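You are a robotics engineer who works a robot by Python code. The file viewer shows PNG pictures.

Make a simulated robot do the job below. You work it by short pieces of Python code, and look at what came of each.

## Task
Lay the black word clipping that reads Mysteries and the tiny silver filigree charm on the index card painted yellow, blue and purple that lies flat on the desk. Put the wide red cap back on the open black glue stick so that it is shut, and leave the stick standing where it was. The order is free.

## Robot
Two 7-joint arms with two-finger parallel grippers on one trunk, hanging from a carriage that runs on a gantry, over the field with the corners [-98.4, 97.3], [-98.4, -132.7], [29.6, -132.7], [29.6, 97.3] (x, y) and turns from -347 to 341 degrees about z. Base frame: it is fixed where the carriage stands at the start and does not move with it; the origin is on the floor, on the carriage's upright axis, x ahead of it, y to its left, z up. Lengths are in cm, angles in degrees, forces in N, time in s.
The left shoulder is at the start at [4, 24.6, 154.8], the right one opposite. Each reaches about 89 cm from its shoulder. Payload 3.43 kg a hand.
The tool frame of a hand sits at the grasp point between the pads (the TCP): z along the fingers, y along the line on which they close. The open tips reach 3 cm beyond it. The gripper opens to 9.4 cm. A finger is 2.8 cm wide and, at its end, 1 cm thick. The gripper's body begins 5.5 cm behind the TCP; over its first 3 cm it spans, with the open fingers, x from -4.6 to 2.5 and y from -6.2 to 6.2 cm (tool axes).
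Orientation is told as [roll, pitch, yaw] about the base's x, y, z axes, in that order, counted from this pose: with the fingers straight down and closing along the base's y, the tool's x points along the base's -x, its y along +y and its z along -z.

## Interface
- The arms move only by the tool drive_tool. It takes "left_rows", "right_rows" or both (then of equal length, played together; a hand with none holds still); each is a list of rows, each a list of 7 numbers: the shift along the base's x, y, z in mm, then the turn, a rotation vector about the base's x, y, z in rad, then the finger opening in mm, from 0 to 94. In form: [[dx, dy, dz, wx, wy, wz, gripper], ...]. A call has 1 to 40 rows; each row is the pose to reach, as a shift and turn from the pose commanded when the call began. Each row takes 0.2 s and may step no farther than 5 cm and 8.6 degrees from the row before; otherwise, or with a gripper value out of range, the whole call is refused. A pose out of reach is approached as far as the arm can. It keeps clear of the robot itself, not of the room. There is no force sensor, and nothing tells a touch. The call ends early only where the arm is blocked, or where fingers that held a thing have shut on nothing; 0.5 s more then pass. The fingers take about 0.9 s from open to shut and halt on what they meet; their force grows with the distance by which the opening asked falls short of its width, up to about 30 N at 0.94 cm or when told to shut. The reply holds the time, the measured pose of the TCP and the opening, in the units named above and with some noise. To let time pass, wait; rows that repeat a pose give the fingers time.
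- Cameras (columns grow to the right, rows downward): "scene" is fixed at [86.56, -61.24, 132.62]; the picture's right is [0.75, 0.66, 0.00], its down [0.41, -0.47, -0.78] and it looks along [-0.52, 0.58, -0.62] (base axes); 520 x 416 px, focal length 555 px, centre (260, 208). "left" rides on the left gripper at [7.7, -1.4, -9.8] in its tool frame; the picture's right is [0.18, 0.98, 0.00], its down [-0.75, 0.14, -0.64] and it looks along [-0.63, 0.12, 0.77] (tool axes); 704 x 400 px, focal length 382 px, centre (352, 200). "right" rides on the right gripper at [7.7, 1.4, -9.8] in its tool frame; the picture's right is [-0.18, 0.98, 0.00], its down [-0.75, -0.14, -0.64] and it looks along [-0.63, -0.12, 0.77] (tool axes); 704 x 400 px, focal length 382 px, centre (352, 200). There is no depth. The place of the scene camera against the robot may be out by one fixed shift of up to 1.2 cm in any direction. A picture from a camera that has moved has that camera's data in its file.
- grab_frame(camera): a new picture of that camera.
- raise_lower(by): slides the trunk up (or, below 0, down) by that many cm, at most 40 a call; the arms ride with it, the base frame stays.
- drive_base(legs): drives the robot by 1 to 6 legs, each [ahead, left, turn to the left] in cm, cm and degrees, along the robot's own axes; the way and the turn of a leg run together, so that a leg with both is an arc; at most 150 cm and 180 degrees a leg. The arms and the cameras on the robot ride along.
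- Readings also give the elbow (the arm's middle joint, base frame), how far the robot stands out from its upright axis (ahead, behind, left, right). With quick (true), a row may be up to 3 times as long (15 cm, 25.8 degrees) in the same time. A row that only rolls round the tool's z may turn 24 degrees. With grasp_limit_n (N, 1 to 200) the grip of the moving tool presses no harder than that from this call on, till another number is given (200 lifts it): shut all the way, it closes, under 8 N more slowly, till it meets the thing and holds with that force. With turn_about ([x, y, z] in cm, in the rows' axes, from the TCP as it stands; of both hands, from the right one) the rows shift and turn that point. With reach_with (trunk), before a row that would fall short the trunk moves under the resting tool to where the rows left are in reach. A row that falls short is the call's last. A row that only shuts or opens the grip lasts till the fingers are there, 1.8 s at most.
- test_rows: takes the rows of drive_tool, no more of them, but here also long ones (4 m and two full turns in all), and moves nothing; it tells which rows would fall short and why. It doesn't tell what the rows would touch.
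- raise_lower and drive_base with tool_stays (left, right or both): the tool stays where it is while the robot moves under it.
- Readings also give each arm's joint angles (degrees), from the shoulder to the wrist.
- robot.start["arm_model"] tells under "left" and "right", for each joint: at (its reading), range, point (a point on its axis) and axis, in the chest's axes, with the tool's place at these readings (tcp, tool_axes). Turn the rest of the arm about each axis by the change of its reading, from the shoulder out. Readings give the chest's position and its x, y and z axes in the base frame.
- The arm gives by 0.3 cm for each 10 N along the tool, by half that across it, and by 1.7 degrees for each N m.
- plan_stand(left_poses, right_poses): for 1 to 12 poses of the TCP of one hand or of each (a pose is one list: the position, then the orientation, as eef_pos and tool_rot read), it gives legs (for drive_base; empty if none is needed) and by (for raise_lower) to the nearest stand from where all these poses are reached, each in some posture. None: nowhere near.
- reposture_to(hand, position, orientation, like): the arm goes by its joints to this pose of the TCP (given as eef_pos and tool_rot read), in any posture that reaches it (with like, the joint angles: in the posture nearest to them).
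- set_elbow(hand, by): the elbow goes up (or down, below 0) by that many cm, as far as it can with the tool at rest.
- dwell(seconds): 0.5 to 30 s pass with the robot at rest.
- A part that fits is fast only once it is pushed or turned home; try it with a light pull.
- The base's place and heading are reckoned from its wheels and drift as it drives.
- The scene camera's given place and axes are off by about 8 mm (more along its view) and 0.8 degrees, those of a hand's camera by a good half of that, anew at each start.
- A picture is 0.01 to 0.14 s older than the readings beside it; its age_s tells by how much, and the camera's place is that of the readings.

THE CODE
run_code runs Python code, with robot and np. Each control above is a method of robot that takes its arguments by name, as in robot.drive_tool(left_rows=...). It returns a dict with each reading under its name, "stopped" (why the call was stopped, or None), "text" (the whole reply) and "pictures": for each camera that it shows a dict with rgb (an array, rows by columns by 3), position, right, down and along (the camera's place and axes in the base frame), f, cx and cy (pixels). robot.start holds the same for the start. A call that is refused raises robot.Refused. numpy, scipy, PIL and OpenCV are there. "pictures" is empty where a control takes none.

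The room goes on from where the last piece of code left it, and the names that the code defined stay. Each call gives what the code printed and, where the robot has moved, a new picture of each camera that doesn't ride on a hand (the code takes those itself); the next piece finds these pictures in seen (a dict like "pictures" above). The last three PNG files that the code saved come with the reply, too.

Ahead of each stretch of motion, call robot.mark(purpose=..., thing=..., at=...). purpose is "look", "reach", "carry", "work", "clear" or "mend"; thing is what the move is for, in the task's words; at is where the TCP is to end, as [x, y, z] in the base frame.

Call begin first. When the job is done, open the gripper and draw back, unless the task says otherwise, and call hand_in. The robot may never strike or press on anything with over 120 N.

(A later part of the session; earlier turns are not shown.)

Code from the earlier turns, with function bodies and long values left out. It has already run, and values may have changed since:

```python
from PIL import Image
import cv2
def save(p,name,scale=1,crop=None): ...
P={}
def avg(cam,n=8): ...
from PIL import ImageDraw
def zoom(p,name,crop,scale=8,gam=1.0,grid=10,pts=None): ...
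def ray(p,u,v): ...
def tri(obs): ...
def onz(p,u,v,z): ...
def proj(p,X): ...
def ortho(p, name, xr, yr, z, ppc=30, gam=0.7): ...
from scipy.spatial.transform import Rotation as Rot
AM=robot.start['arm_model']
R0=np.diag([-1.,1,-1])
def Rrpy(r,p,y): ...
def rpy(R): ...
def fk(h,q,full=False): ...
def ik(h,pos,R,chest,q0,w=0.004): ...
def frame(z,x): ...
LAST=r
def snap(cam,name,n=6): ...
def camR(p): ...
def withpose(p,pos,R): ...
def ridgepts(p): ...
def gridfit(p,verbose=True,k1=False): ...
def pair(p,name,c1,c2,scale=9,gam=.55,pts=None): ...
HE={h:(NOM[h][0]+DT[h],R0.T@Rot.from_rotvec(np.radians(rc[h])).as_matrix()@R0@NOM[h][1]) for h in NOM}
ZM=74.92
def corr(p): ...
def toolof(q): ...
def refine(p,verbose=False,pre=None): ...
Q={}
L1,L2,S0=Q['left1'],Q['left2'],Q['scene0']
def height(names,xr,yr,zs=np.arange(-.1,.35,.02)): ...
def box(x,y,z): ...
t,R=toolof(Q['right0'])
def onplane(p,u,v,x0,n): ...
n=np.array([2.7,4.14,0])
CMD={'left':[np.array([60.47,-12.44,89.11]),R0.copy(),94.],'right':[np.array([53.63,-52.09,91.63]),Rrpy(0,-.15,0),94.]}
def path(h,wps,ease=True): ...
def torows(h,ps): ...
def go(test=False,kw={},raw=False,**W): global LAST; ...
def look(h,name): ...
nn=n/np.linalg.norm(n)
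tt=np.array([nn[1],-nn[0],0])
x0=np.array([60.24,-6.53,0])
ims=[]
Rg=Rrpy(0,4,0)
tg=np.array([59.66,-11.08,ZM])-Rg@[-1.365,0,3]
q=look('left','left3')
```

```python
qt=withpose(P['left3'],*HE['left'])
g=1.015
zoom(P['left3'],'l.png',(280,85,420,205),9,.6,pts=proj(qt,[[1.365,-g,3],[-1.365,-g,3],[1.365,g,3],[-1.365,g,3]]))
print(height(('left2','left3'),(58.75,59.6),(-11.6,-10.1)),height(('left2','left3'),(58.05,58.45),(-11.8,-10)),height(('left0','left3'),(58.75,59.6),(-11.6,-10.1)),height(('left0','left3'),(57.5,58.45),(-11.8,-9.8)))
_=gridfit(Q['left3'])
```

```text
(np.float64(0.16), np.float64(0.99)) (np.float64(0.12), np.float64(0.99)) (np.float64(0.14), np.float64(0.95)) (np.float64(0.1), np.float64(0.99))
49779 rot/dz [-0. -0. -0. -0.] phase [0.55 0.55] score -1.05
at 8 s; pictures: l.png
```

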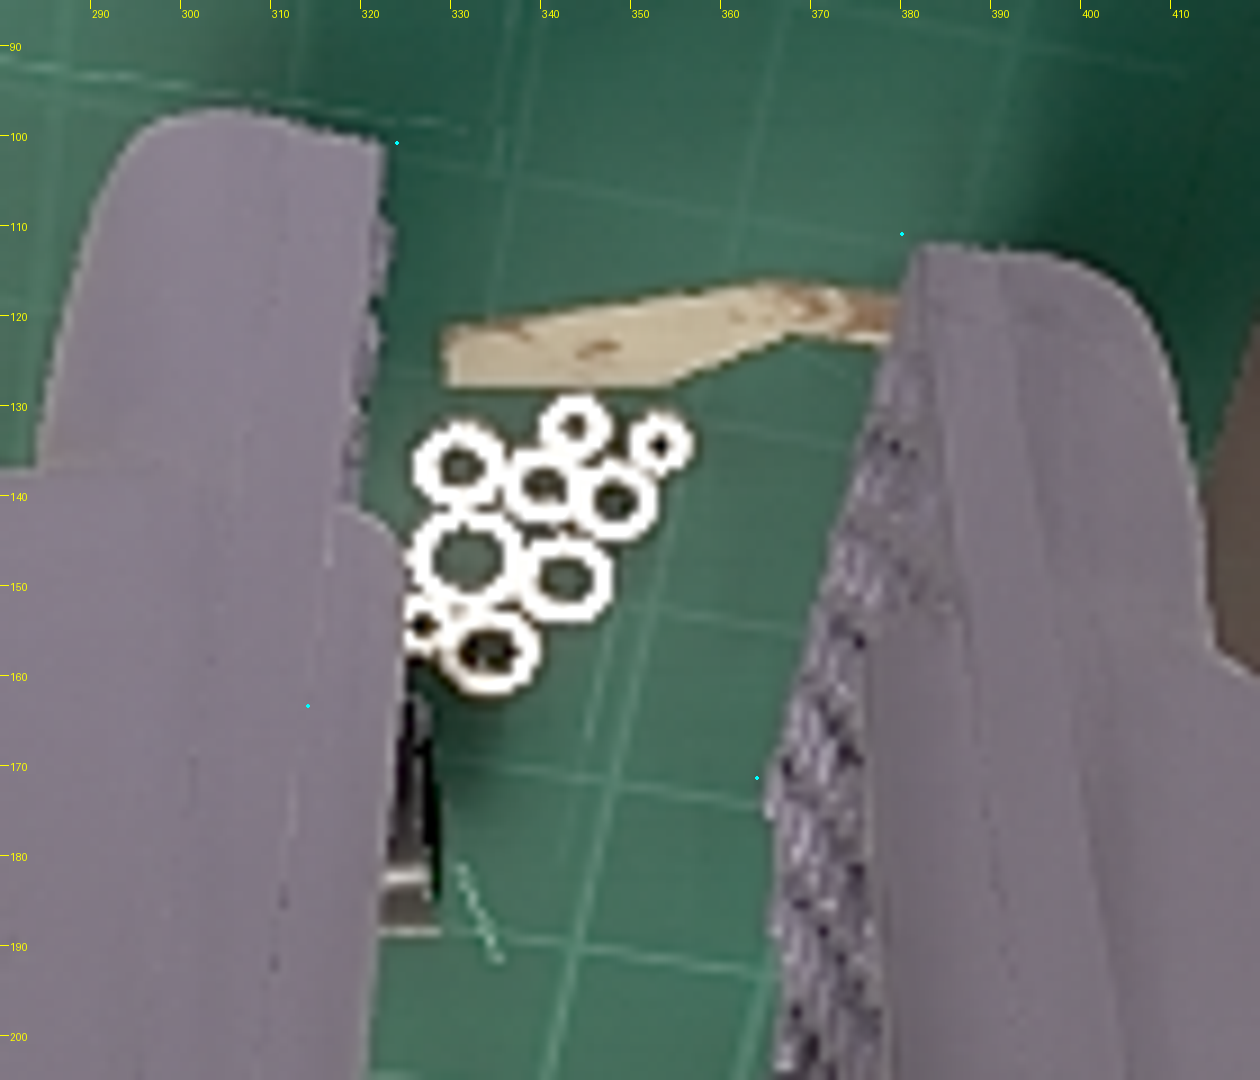

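```python
tip=np.array([0,0,3.])
for h in HE: HE[h]=(tip+(HE[h][0]-tip)*1.0136,HE[h][1])
ZM=75.09;PH=np.array([.45,.55])
for k in Q: Q[k]=withpose(Q[k],Q[k]['position']+[-.1,0,.17],camR(Q[k]))
t,R=toolof(Q['left3']);off=t-CMD['left'][0];print(off)
Rg=Rrpy(-.1,5.5,0);tg=np.array([59.60,-11.09,ZM])-Rg@[-1.385,0,3];print(tg)
r=go(left=[(tg-off+[0,0,-.06],Rg,20,4)])
q=look('left','left4');t,R=toolof(q);print('low corner',t+R@[-1.385,0,3])
zoom(q,'l.png',(250,60,450,220),6,.7)
```

```text
[-0.048  0.11  -0.031]
[ 58.509 -11.085  78.209]
left cmd [ 58.557 -11.195  78.18 ] [-0.1  5.5  0. ] got [58.69, -10.98, 78.37] [-0.2, 5.4, 0.0] gap 2.04 [11.3, -6.9, -18.7, 63.0, 4.8, -80.9, 15.2]
t 9.2 stopped None {"left joints allow a turn about the tool's z of": [330.0, -30.0]} chest [14.76, -18.99, 141.35]
left4 seen tool [ 58.575 -11.009  78.294] [-0.185  5.257  0.124] minus cmd [0.019 0.186 0.113]
low corner [ 59.68  -11.016  75.179]
at 9 s; pictures: scene, l.png
```

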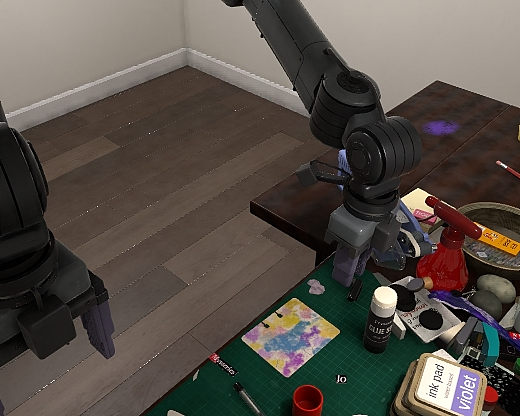

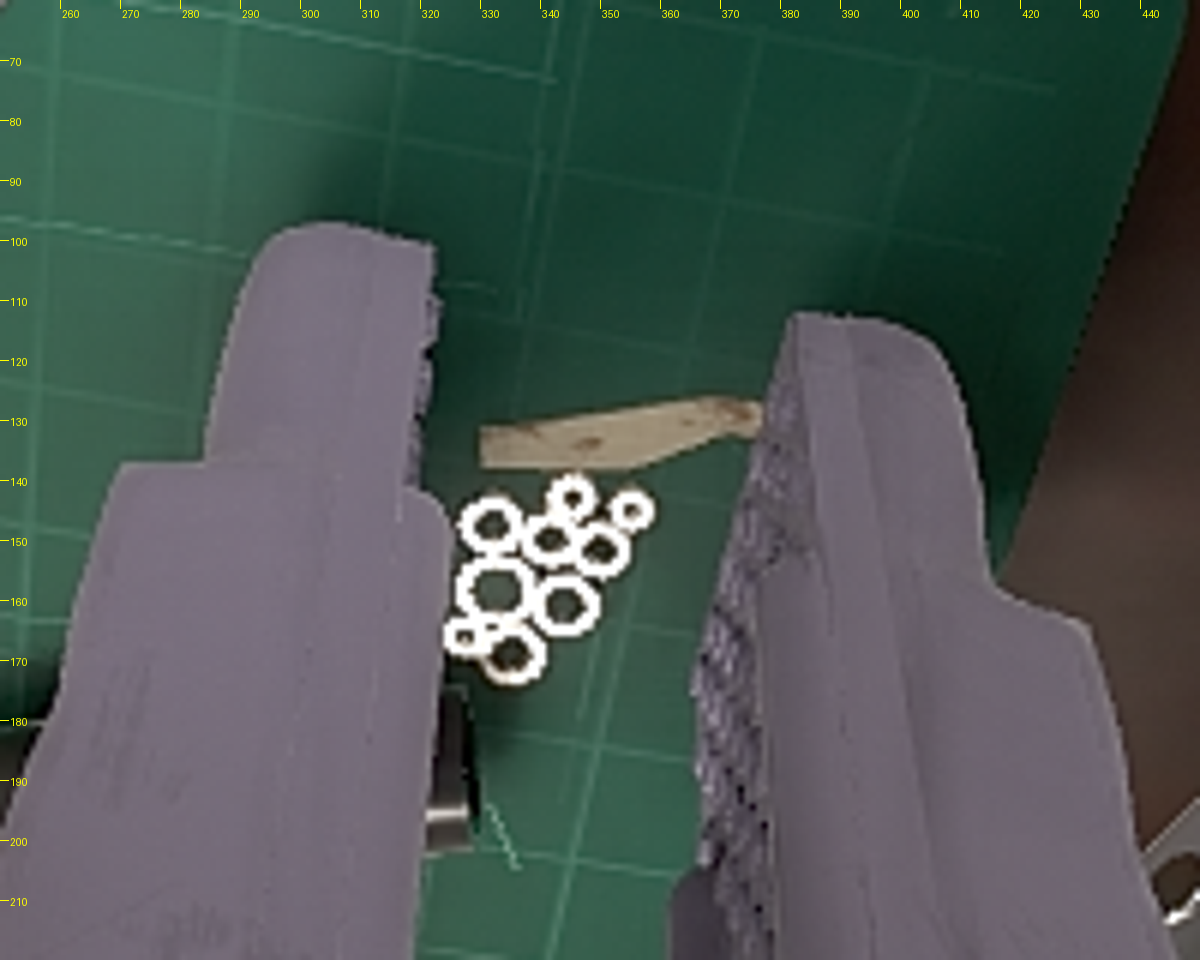

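```python
q=look('left','left4b')
a=ortho(Q['left3'],None,(57,63),(-16,-9),ZM+.6,90);b=ortho(Q['left4'],None,(57,63),(-16,-9),ZM+.6,90)
Image.fromarray((255*(np.hstack([a,b])/255)**.6).astype(np.uint8)).save('r.png')
zoom(q,'l.png',(0,0,704,400),2,.7,grid=50,pts=proj(q,np.array([[60.244,-6.528,76.128]])+[-.1,0,.17]))
zoom(snap('scene','scene4'),'s.png',(300,170,460,330),6,.6)
```

```text
left4b seen tool [ 58.575 -11.007  78.292] [-0.192  5.259  0.118] minus cmd [0.018 0.188 0.112]
at 9 s; pictures: r.png, l.png, s.png
```

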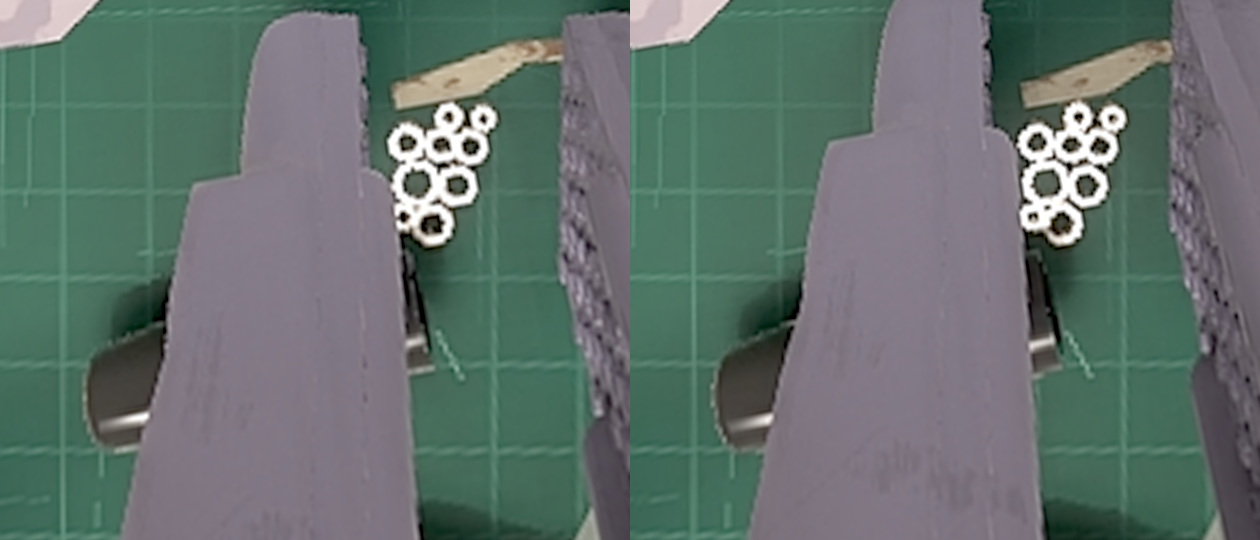

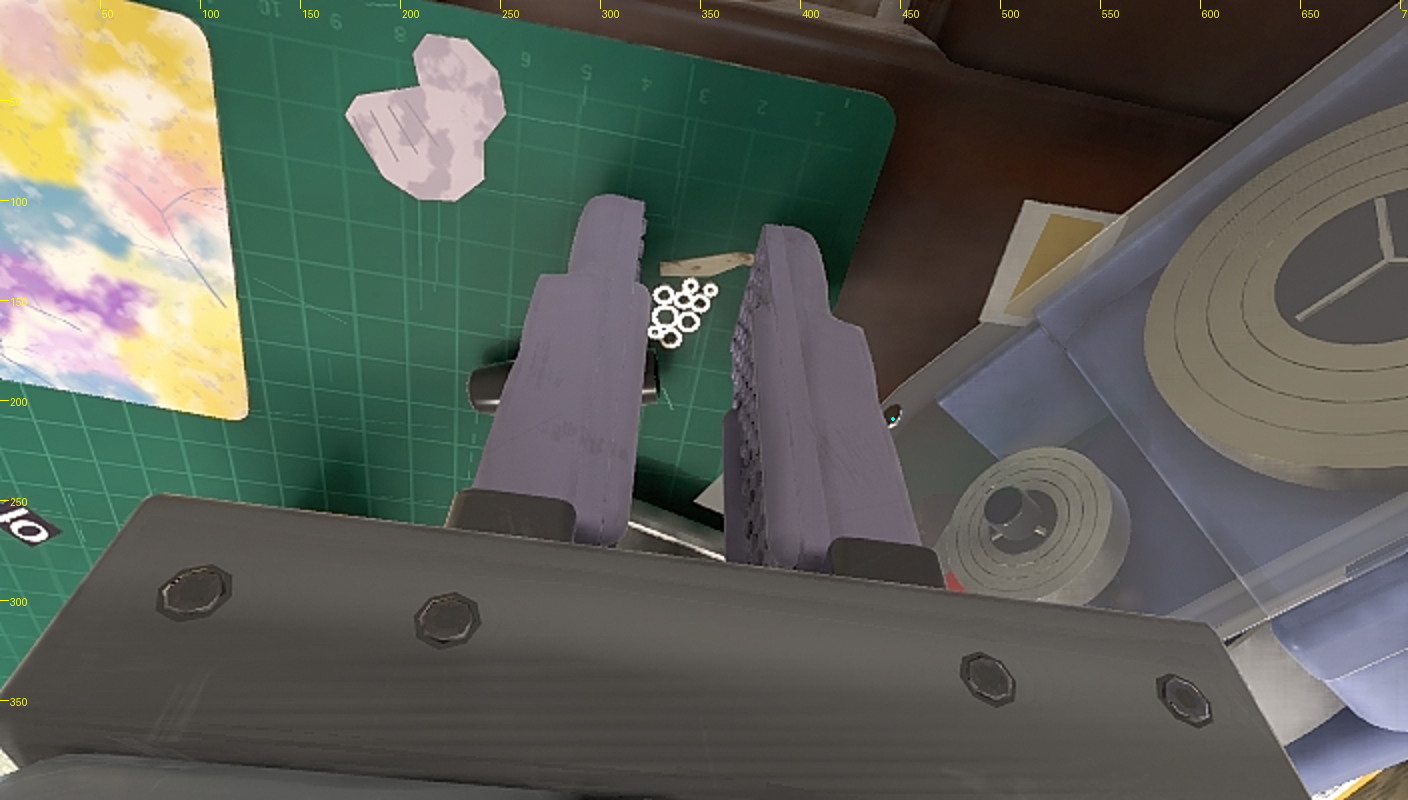

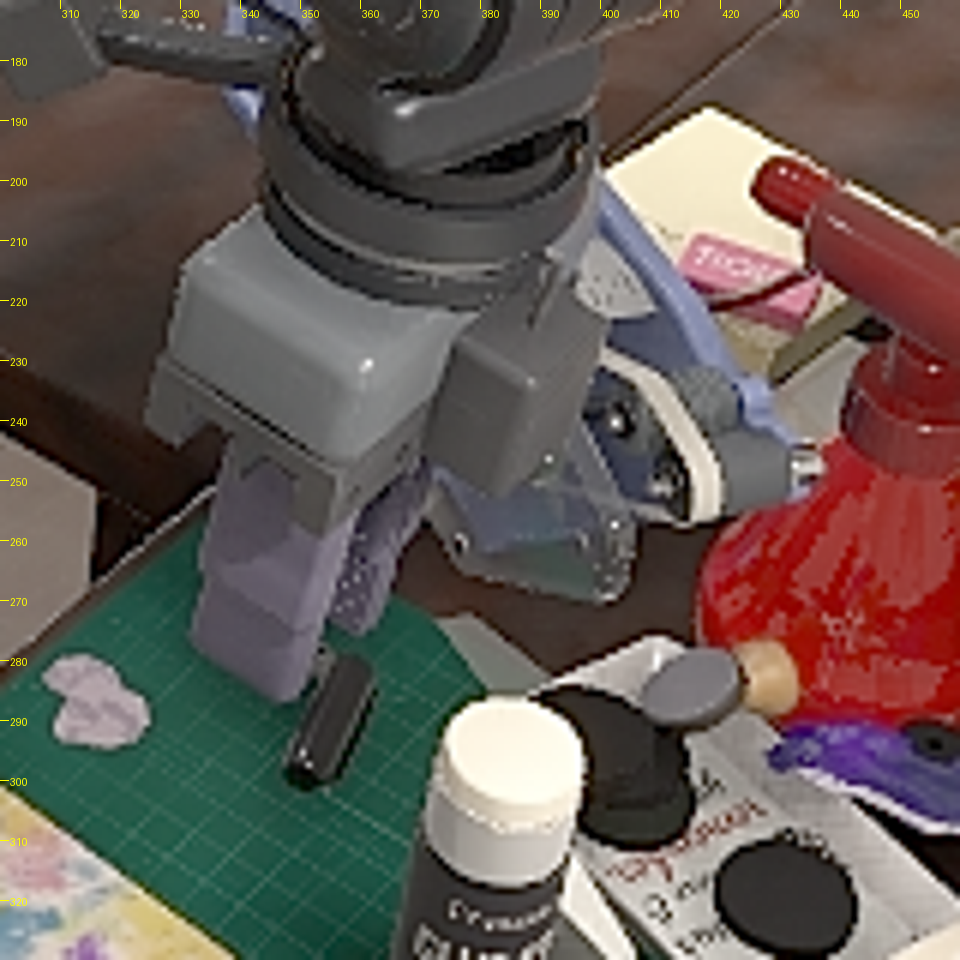

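```python
r=go(left=[(CMD['left'][0]+[0,0,-.07],None,17,1)])
q=look('left','left5');t,R=toolof(q);print('low corner',t+R@[-1.385,0,3])
zoom(q,'l.png',(250,60,450,220),6,.7)
```

```text
left cmd [ 58.557 -11.195  78.11 ] [-0.1  5.5  0. ] got [58.7, -10.93, 78.37] [0.0, 5.3, 0.1] gap 1.77 [11.3, -6.9, -19.0, 62.9, 5.0, -80.9, 15.4]
t 9.8 stopped None {"left joints allow a turn about the tool's z of": [330.0, -30.0]} chest [14.75, -18.96, 141.35]
left5 seen tool [ 58.589 -10.969  78.288] [0.028 5.252 0.238] minus cmd [0.032 0.226 0.178]
low corner [ 59.694 -10.963  75.174]
at 10 s; pictures: scene, l.png
```

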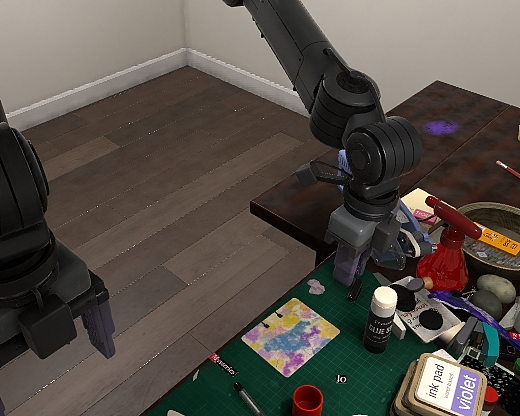

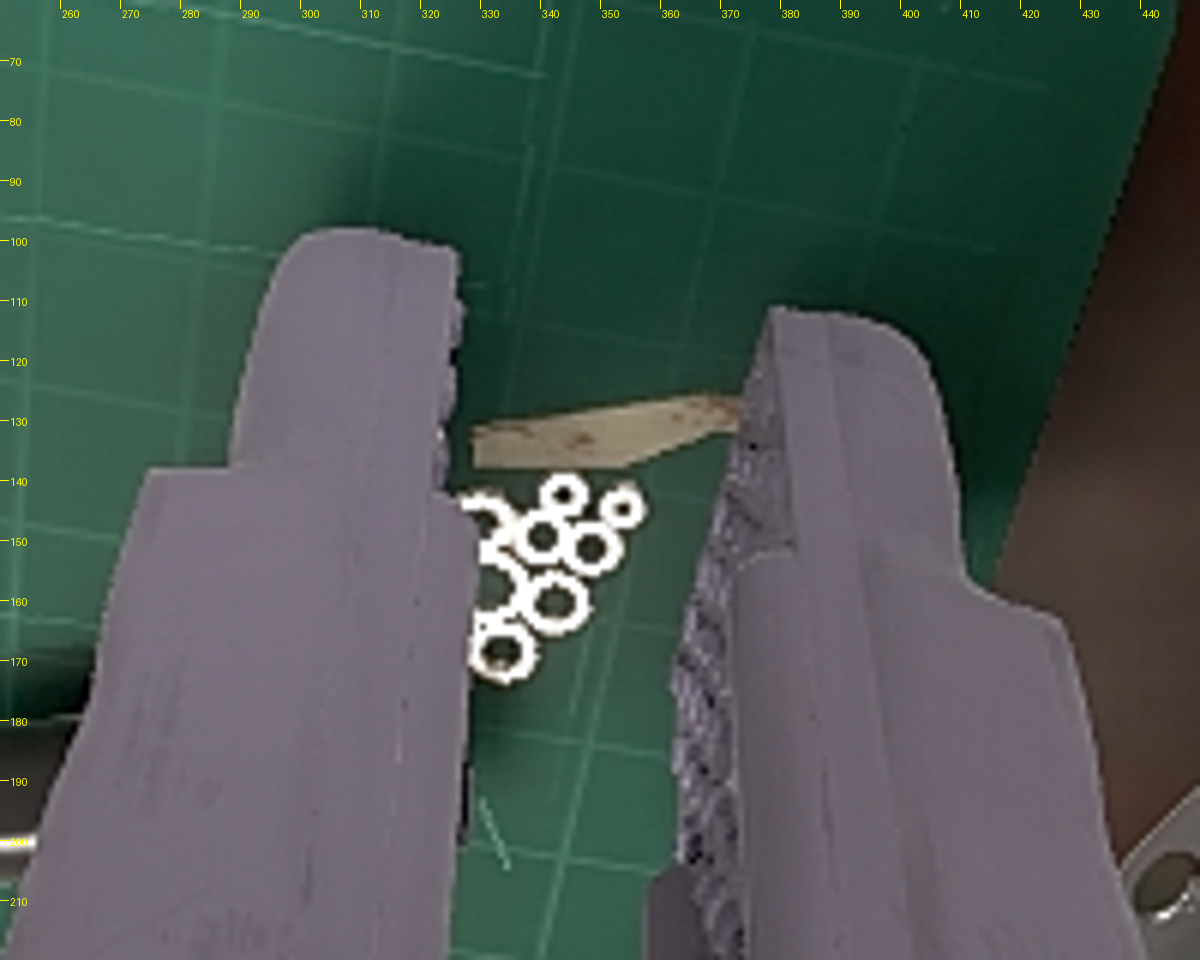

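```python
r=go(left=[(CMD['left'][0]+[0,0,.12],None,17,1),(None,None,0,1)],kw=dict(grasp_limit_n=7))
q=look('left','left6');t,R=toolof(q);print('low corner',t+R@[-1.385,0,3])
zoom(q,'l.png',(250,60,450,220),6,.7)
```

```text
left cmd [ 58.557 -11.195  78.23 ] [-0.1  5.5  0. ] got [58.71, -10.96, 78.31] [-0.3, 5.4, 0.2] gap 1.01 [11.4, -7.0, -18.6, 62.9, 4.9, -80.9, 15.3]
t 10.7 stopped None {"left joints allow a turn about the tool's z of": [330.0, -30.0]} chest [14.77, -19.0, 141.35]
left6 seen tool [ 58.615 -11.097  78.287] [-0.258  5.374  0.281] minus cmd [0.058 0.098 0.057]
low corner [ 59.713 -11.105  75.171]
at 11 s; pictures: scene, l.png
```

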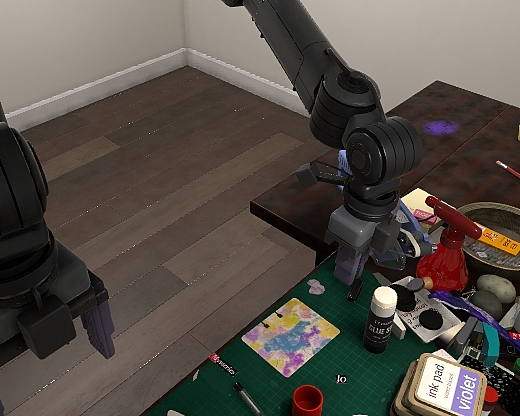

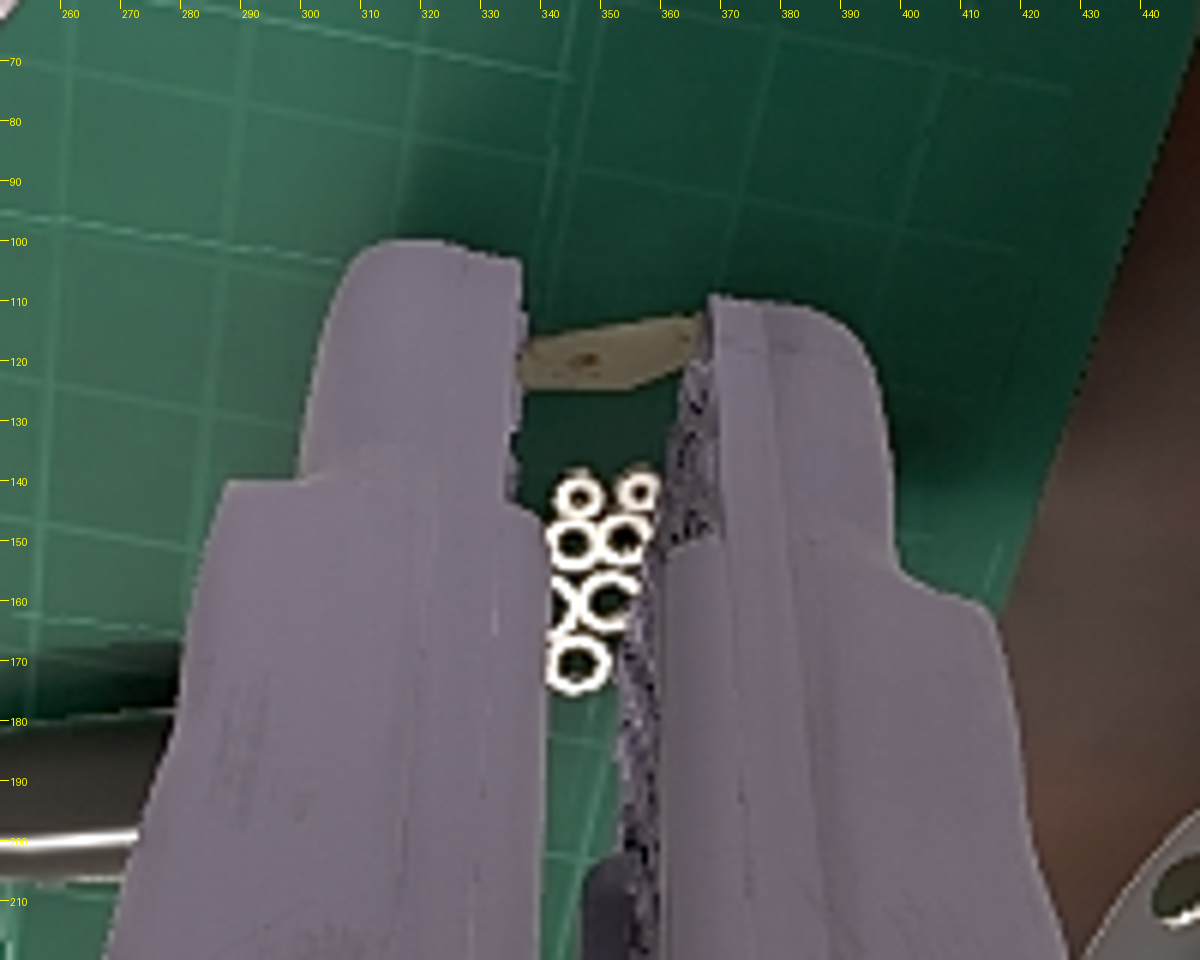

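```python
pl=np.array([58.6,-22.6,78.33])
robot.mark(purpose='carry',thing='tiny silver filigree charm',at=list(pl))
c=CMD['left'][0].copy()
r=go(left=[(c+[-.15,-.1,2.0],None,0,4),(c+[-.1,-2.5,3.2],None,0,2),(pl+[0,1.8,2.8],None,0,3),(pl+[0,0,.7],None,0,3)])
q=look('left','left7');t,R=toolof(q);print('low corner',t+R@[-1.385,0,3])
zoom(q,'l.png',(250,60,450,220),6,.7);save(q,'r.png',2)
```

```text
left cmd [ 58.6  -22.6   79.03] [-0.1  5.5  0. ] got [58.69, -22.31, 79.21] [-0.3, 5.4, 0.3] gap 1.03 [23.6, -11.3, -30.9, 45.8, -24.5, -74.9, 56.2]
t 14.3 stopped None {"left joints allow a turn about the tool's z of": [340.0, 0.0]} chest [14.74, -18.99, 141.35]
left7 seen tool [ 58.591 -22.388  79.097] [-0.3    5.449  0.301] minus cmd [-0.009  0.212  0.067]
low corner [ 59.685 -22.398  75.979]
at 14 s; pictures: scene, l.png, r.png
```

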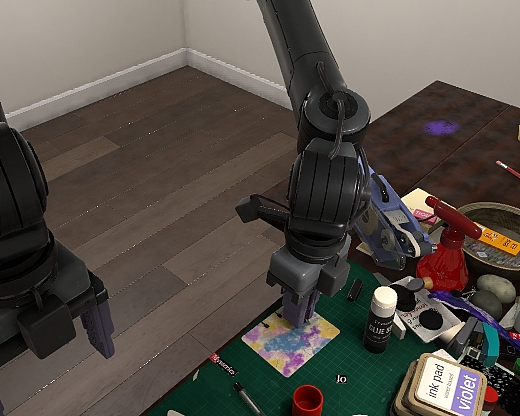

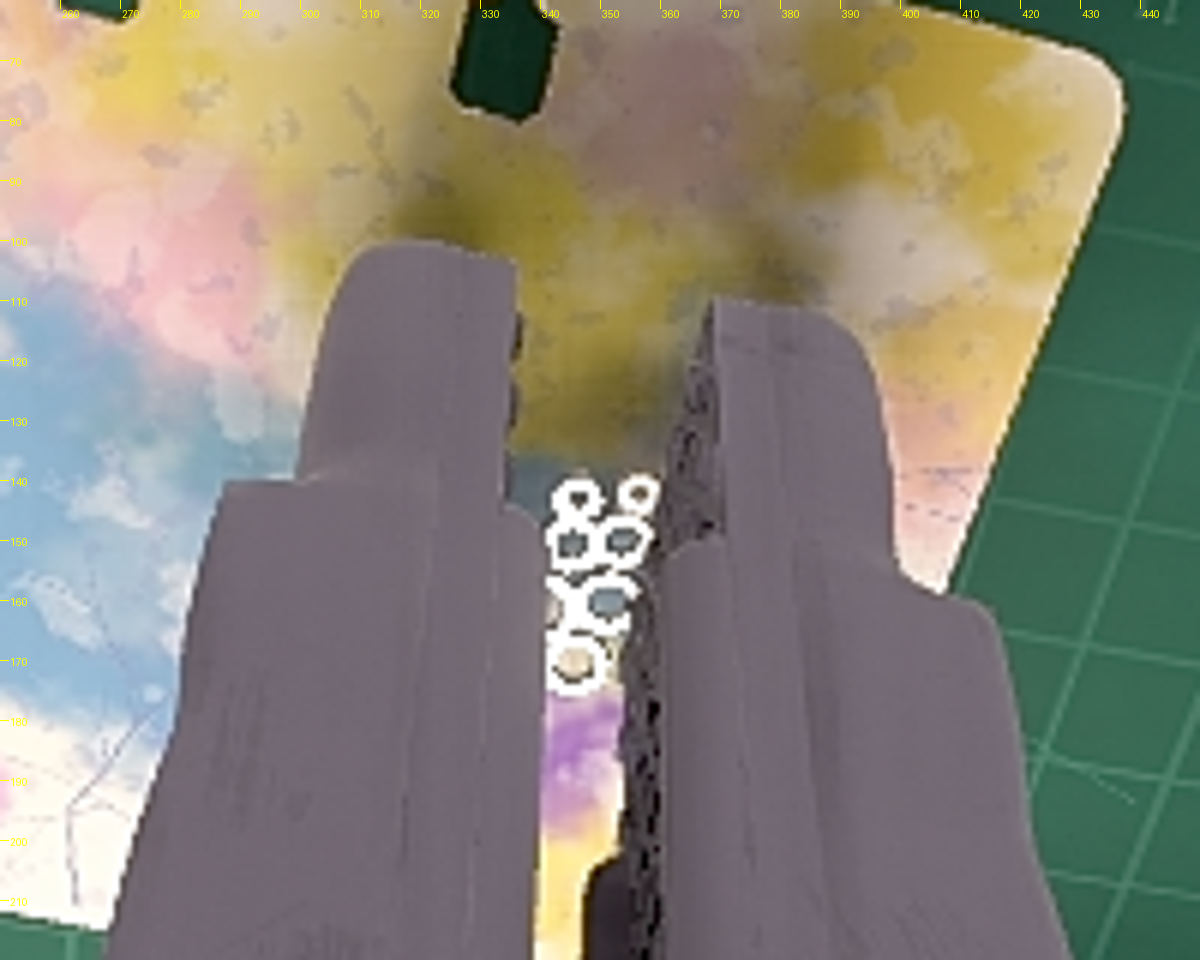

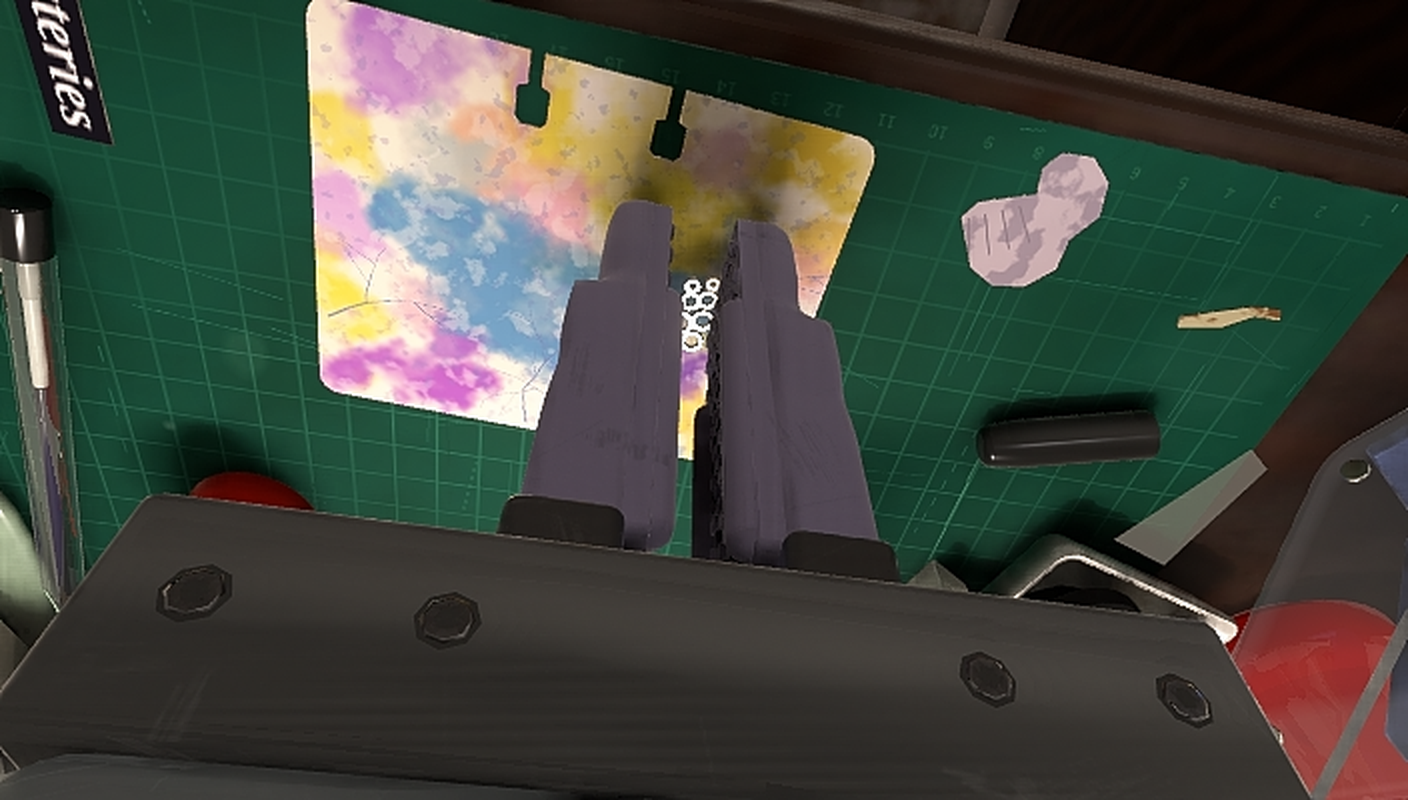

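```python
r=go(left=[(CMD['left'][0]+[0,0,-.70],None,0,3)])
q=look('left','left8');t,R=toolof(q);print('low corner',t+R@[-1.385,0,3])
if (t+R@[-1.385,0,3])[2]<75.42:
    robot.mark(purpose='clear',thing='tiny silver filigree charm',at=list(CMD['left'][0]))
    r=go(left=[(None,None,22,1)])
    q=look('left','left9')
zoom(q,'l.png',(250,60,450,220),6,.7)
# cap and stick
def circ(c,rad,z,n=60):
    a=np.linspace(0,2*np.pi,n,endpoint=False);return np.c_[c[0]+rad*np.cos(a),c[1]+rad*np.sin(a),np.full(n,z)]
print(tri([(Q['scene0'],308,397.8),(Q['right0'],403.7,227.3),(Q['right1'],574.7,101.5),(Q['left1'],110.3,40.3),(Q['right2'],649,178)]))
_=ortho(Q['right0'],'r.png',(52,62),(-39,-28),ZM+.05,90)
_=ortho(Q['left7'],'s.png',(52,62),(-39,-28),ZM+.05,90)
```

```text
left cmd [ 58.6  -22.6   78.33] [-0.1  5.5  0. ] got [58.67, -22.38, 78.43] [-0.3, 5.4, 0.2] gap 1.03 [24.3, -11.6, -31.6, 43.5, -23.5, -73.2, 55.7]
t 15.2 stopped None {"left joints allow a turn about the tool's z of": [280.0, 0.0]} chest [14.75, -19.0, 141.35]
left8 seen tool [ 58.555 -22.447  78.375] [-0.251  5.41   0.23 ] minus cmd [-0.045  0.153  0.045]
low corner [ 59.651 -22.456  75.257]
left cmd [ 58.6  -22.6   78.33] [-0.1  5.5  0. ] got [58.59, -22.55, 78.37] [-0.3, 5.3, 0.1] gap 2.19 [24.4, -11.7, -31.6, 43.3, -23.4, -73.0, 55.6]
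t 15.9 stopped None {"left joints allow a turn about the tool's z of": [280.0, 0.0]} chest [14.75, -19.01, 141.35]
left9 seen tool [ 58.572 -22.544  78.367] [-0.306  5.345  0.175] minus cmd [-0.028  0.056  0.037]
(array([ 67.495, -31.937,  78.031]), array([0.031, 0.022, 0.041, 0.014, 0.013]))
at 16 s; pictures: scene, l.png, r.png, s.png
```

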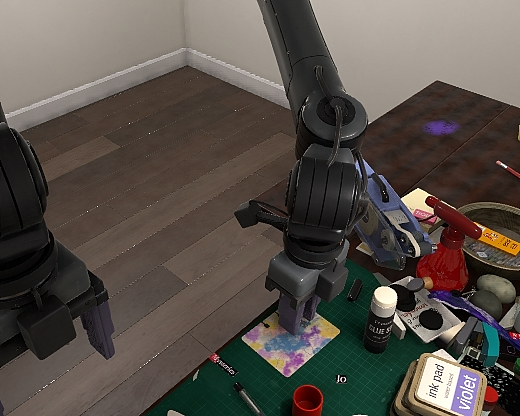

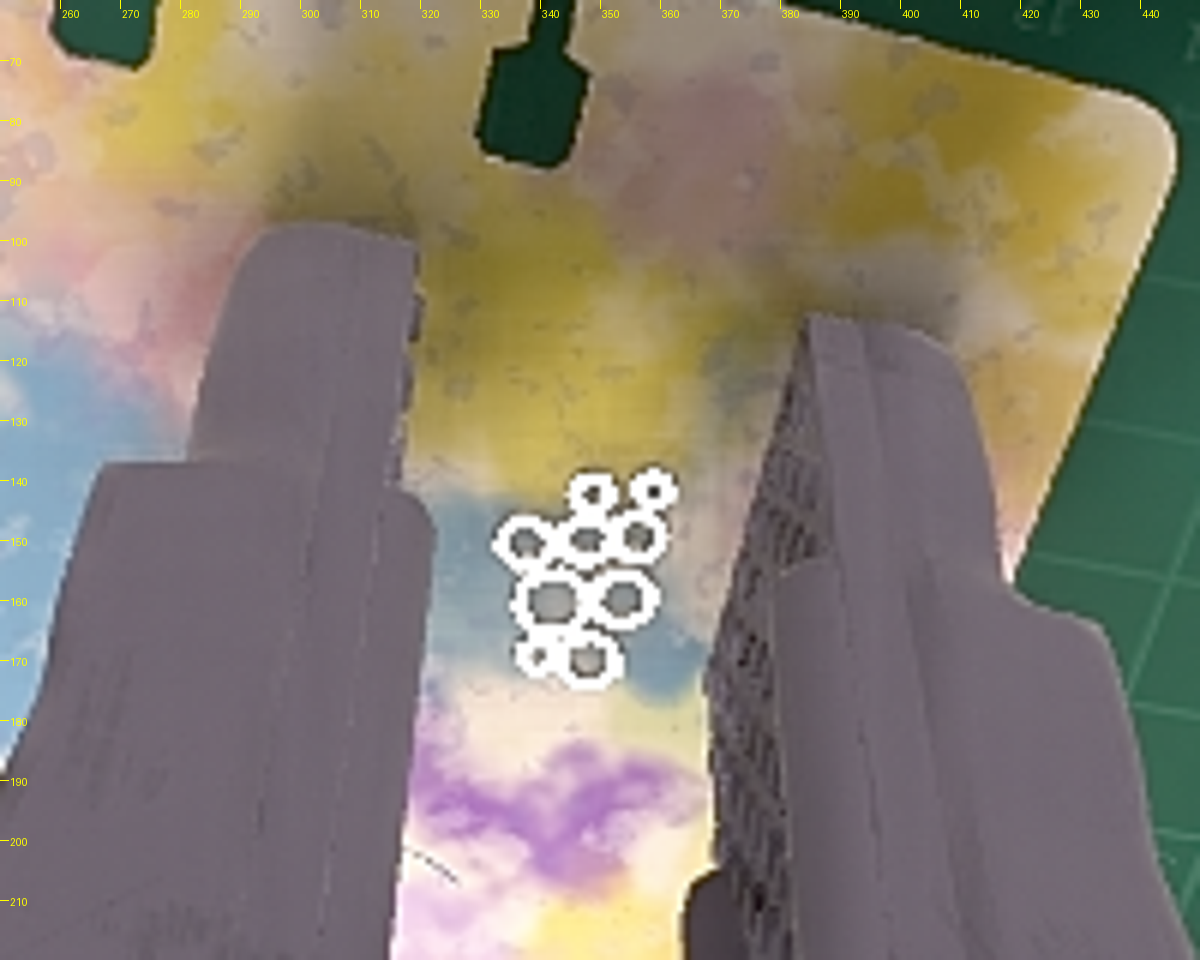

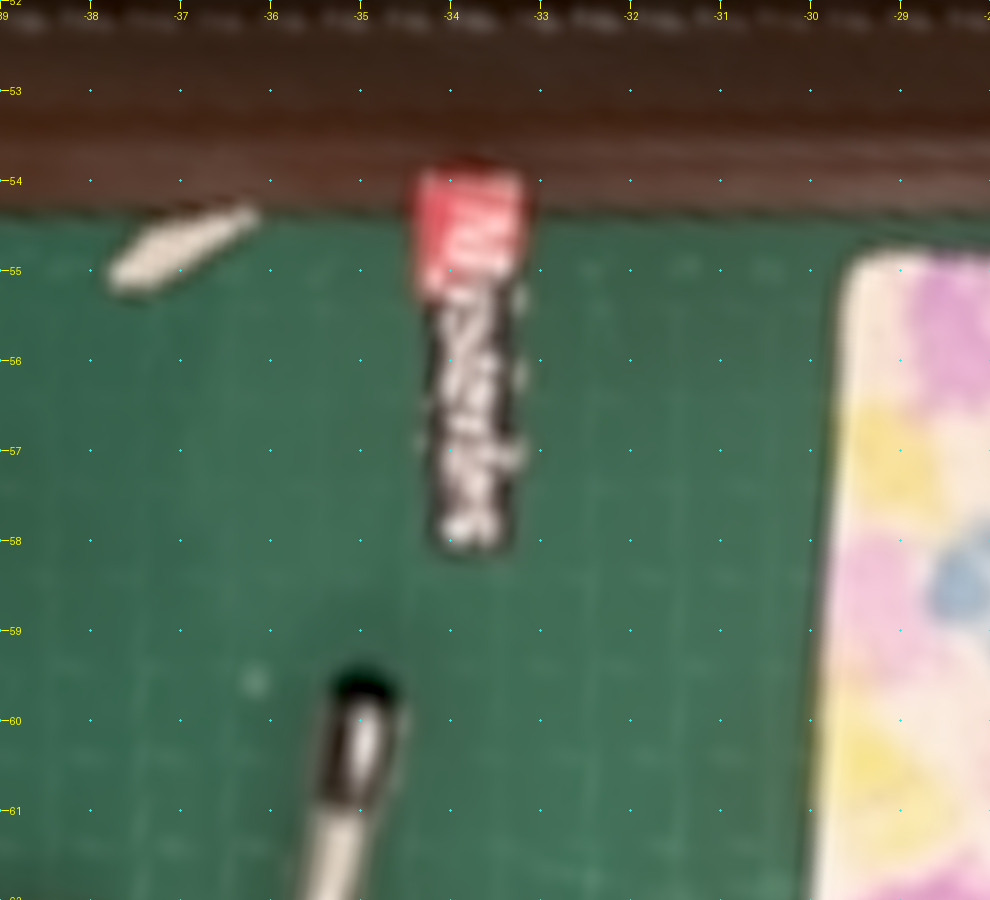

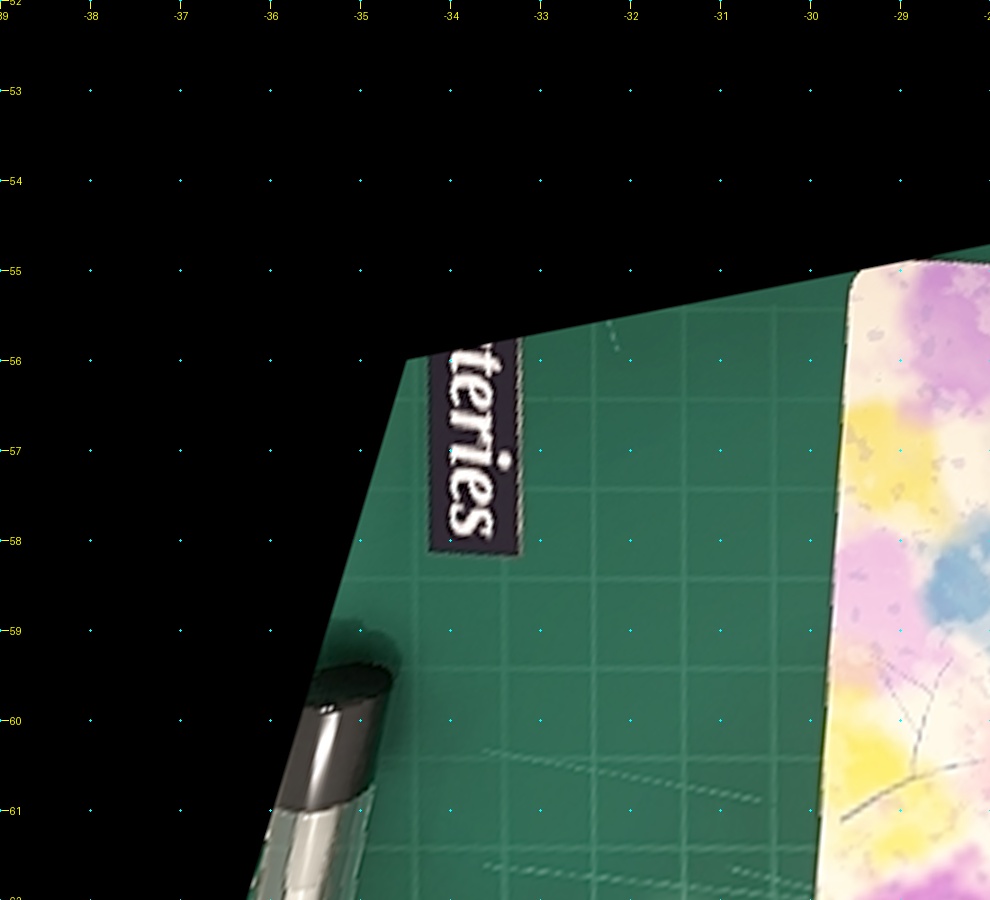

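```python
chest=np.array([14.75,-19,141.35])
def margin(h,q):
    rg=np.array(AM[h]['range']);return np.minimum(q-rg[:,0],rg[:,1]-q).min()
for H in [[48,-19,108],[55,-19,108],[52,-19,102],[48,-19,115]]:
  H=np.array(H,float)
  for ang in [0,45,90]:
    xx=[-np.cos(np.radians(ang)),0,-np.sin(np.radians(ang))]
    Rl=frame([0,-1,0],xx);Rr_=frame([0,1,0],xx)
    ql,e=ik('left',H+[0,3,0],Rl,chest,np.array([10,30,-35,80,-60,10,60.]))
    print(H,ang,ql.round(0),round(e,2))
    _=go(True,left=[([58.6,-22.5,83],None,22,1),([56,-12,95],Rrpy(-20,0,0),40,1),(H+[0,15,0],Rl,50,1),(H+[0,3,0],Rl,50,1),(H+[0,6,0],Rl,50,1),([67.85,-18.5,92],Rrpy(0,0,-30),50,1),([67.85,-18.5,85],None,50,1)])
    _=go(True,right=[([56,-36,84],R0,22,1),([56,-36,78.2],R0,22,1),([67.5,-36,84],R0,22,1),([67.5,-36,80],R0,22,1),([67.5,-36,86],R0,22,1),(H+[0,-16,0],Rr_,50,1)])
```

```text
[ 48. -19. 108.] 0 [ -2.  27. -18. 107. -65.  21. 106.] 0.0
every row is in reach
every row is in reach
[ 48. -19. 108.] 45 [ -0.  32. -23. 108. -58.  24.  63.] 0.0
every row is in reach
every row is in reach
[ 48. -19. 108.] 90 [  2.  37. -30. 109. -50.  26.  21.] 0.0
every row is in reach
every row is in reach
[ 55. -19. 108.] 0 [ 10.  24. -19.  94. -69.  22. 104.] 0.0
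every row is in reach
every row is in reach
[ 55. -19. 108.] 45 [ 11.  28. -25.  96. -62.  26.  62.] 0.0
every row is in reach
every row is in reach
[ 55. -19. 108.] 90 [ 14.  34. -33.  97. -53.  29.  21.] 0.0
every row is in reach
every row is in reach
[ 52. -19. 102.] 0 [  6.  24. -22.  88. -69.  24.  94.] 0.0
every row is in reach
every row is in reach
[ 52. -19. 102.] 45 [  8.  29. -29.  90. -61.  29.  53.] 0.0
every row is in reach
every row is in reach
[ 52. -19. 102.] 90 [ 11.  34. -38.  92. -51.  33.  13.] 0.0
every row is in reach
every row is in reach
[ 48. -19. 115.] 0 [ -1.  29. -14. 119. -64.  19. 118.] 0.0
every row is in reach
every row is in reach
[ 48. -19. 115.] 45 [  0.  33. -18. 119. -58.  20.  75.] 0.0
every row is in reach
every row is in reach
[ 48. -19. 115.] 90 [  2.  38. -23. 120. -51.  22.  32.] 0.0
every row is in reach
every row is in reach
at 16 s; pictures: scene
```

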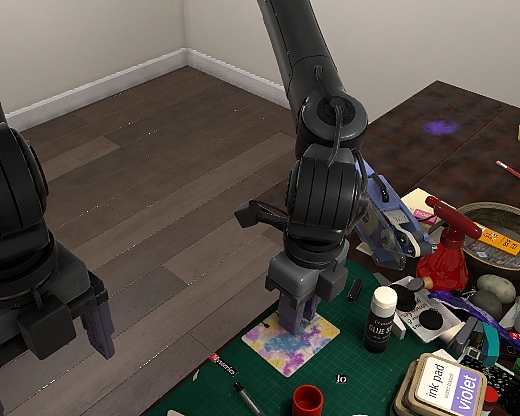

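```python
H=np.array([58,-19,98.]);Rl=frame([0,-1,0],[-1,0,0]);Rh=frame([0,1,0],[0,0,-1])
robot.mark(purpose='clear',thing='tiny silver filigree charm',at=[58.4,-21.5,83])
cl=np.array([56.1,-33.73,78.17])
WL=[([58.4,-22.2,82.5],None,22,3),(H+[0,11,0],Rl,50,15)]
WR=[(None,None,94,3),(cl+[0,-1.5,5],R0,30,11),(cl+[0,0,1.0],R0,22,4)]
t=go(True,left=WL,right=WR)
if 'every row' in t['text']:
    robot.mark(purpose='reach',thing='black word clipping that reads Mysteries',at=list(cl))
    r=go(left=WL,right=WR)
    q=look('right','right3')
    save(q,'r.png',2);_=ortho(q,'s.png',(52,62),(-39,-28),ZM+.05,90)
    qt=withpose(q,*HE['right']);g=r['right_finger_gap']/2+.064
    zoom(q,'l.png',(280,75,420,205),8,.6,pts=proj(qt,[[1.385,-g,3],[-1.385,-g,3],[1.385,g,3],[-1.385,g,3]]))
```

```text
every row is in reach
left cmd [58. -8. 98.] [-90.   0.   0.] got [58.09, -7.96, 97.95] [-89.9, 0.1, -0.1] gap 5.04 [23.6, 31.1, -38.0, 64.0, -69.9, 43.9, 85.0]
right cmd [ 56.1  -33.73  79.17] [0. 0. 0.] got [56.07, -33.66, 79.08] [-0.2, 0.1, 0.0] gap 2.21 [0.9, -1.3, -15.1, 78.8, 7.1, -80.1, 8.2]
t 21.7 stopped None {"left joints allow a turn about the tool's z of": [350.0, -90.0], "right joints allow a turn about the tool's z of": [70.0, -330.0]} chest [14.75, -19.0, 141.3]
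right3 seen tool [ 56.054 -33.716  79.074] [-0.221 -0.006 -0.09 ] minus cmd [-0.046  0.014 -0.096]
at 22 s; pictures: scene, r.png, s.png, l.png
```

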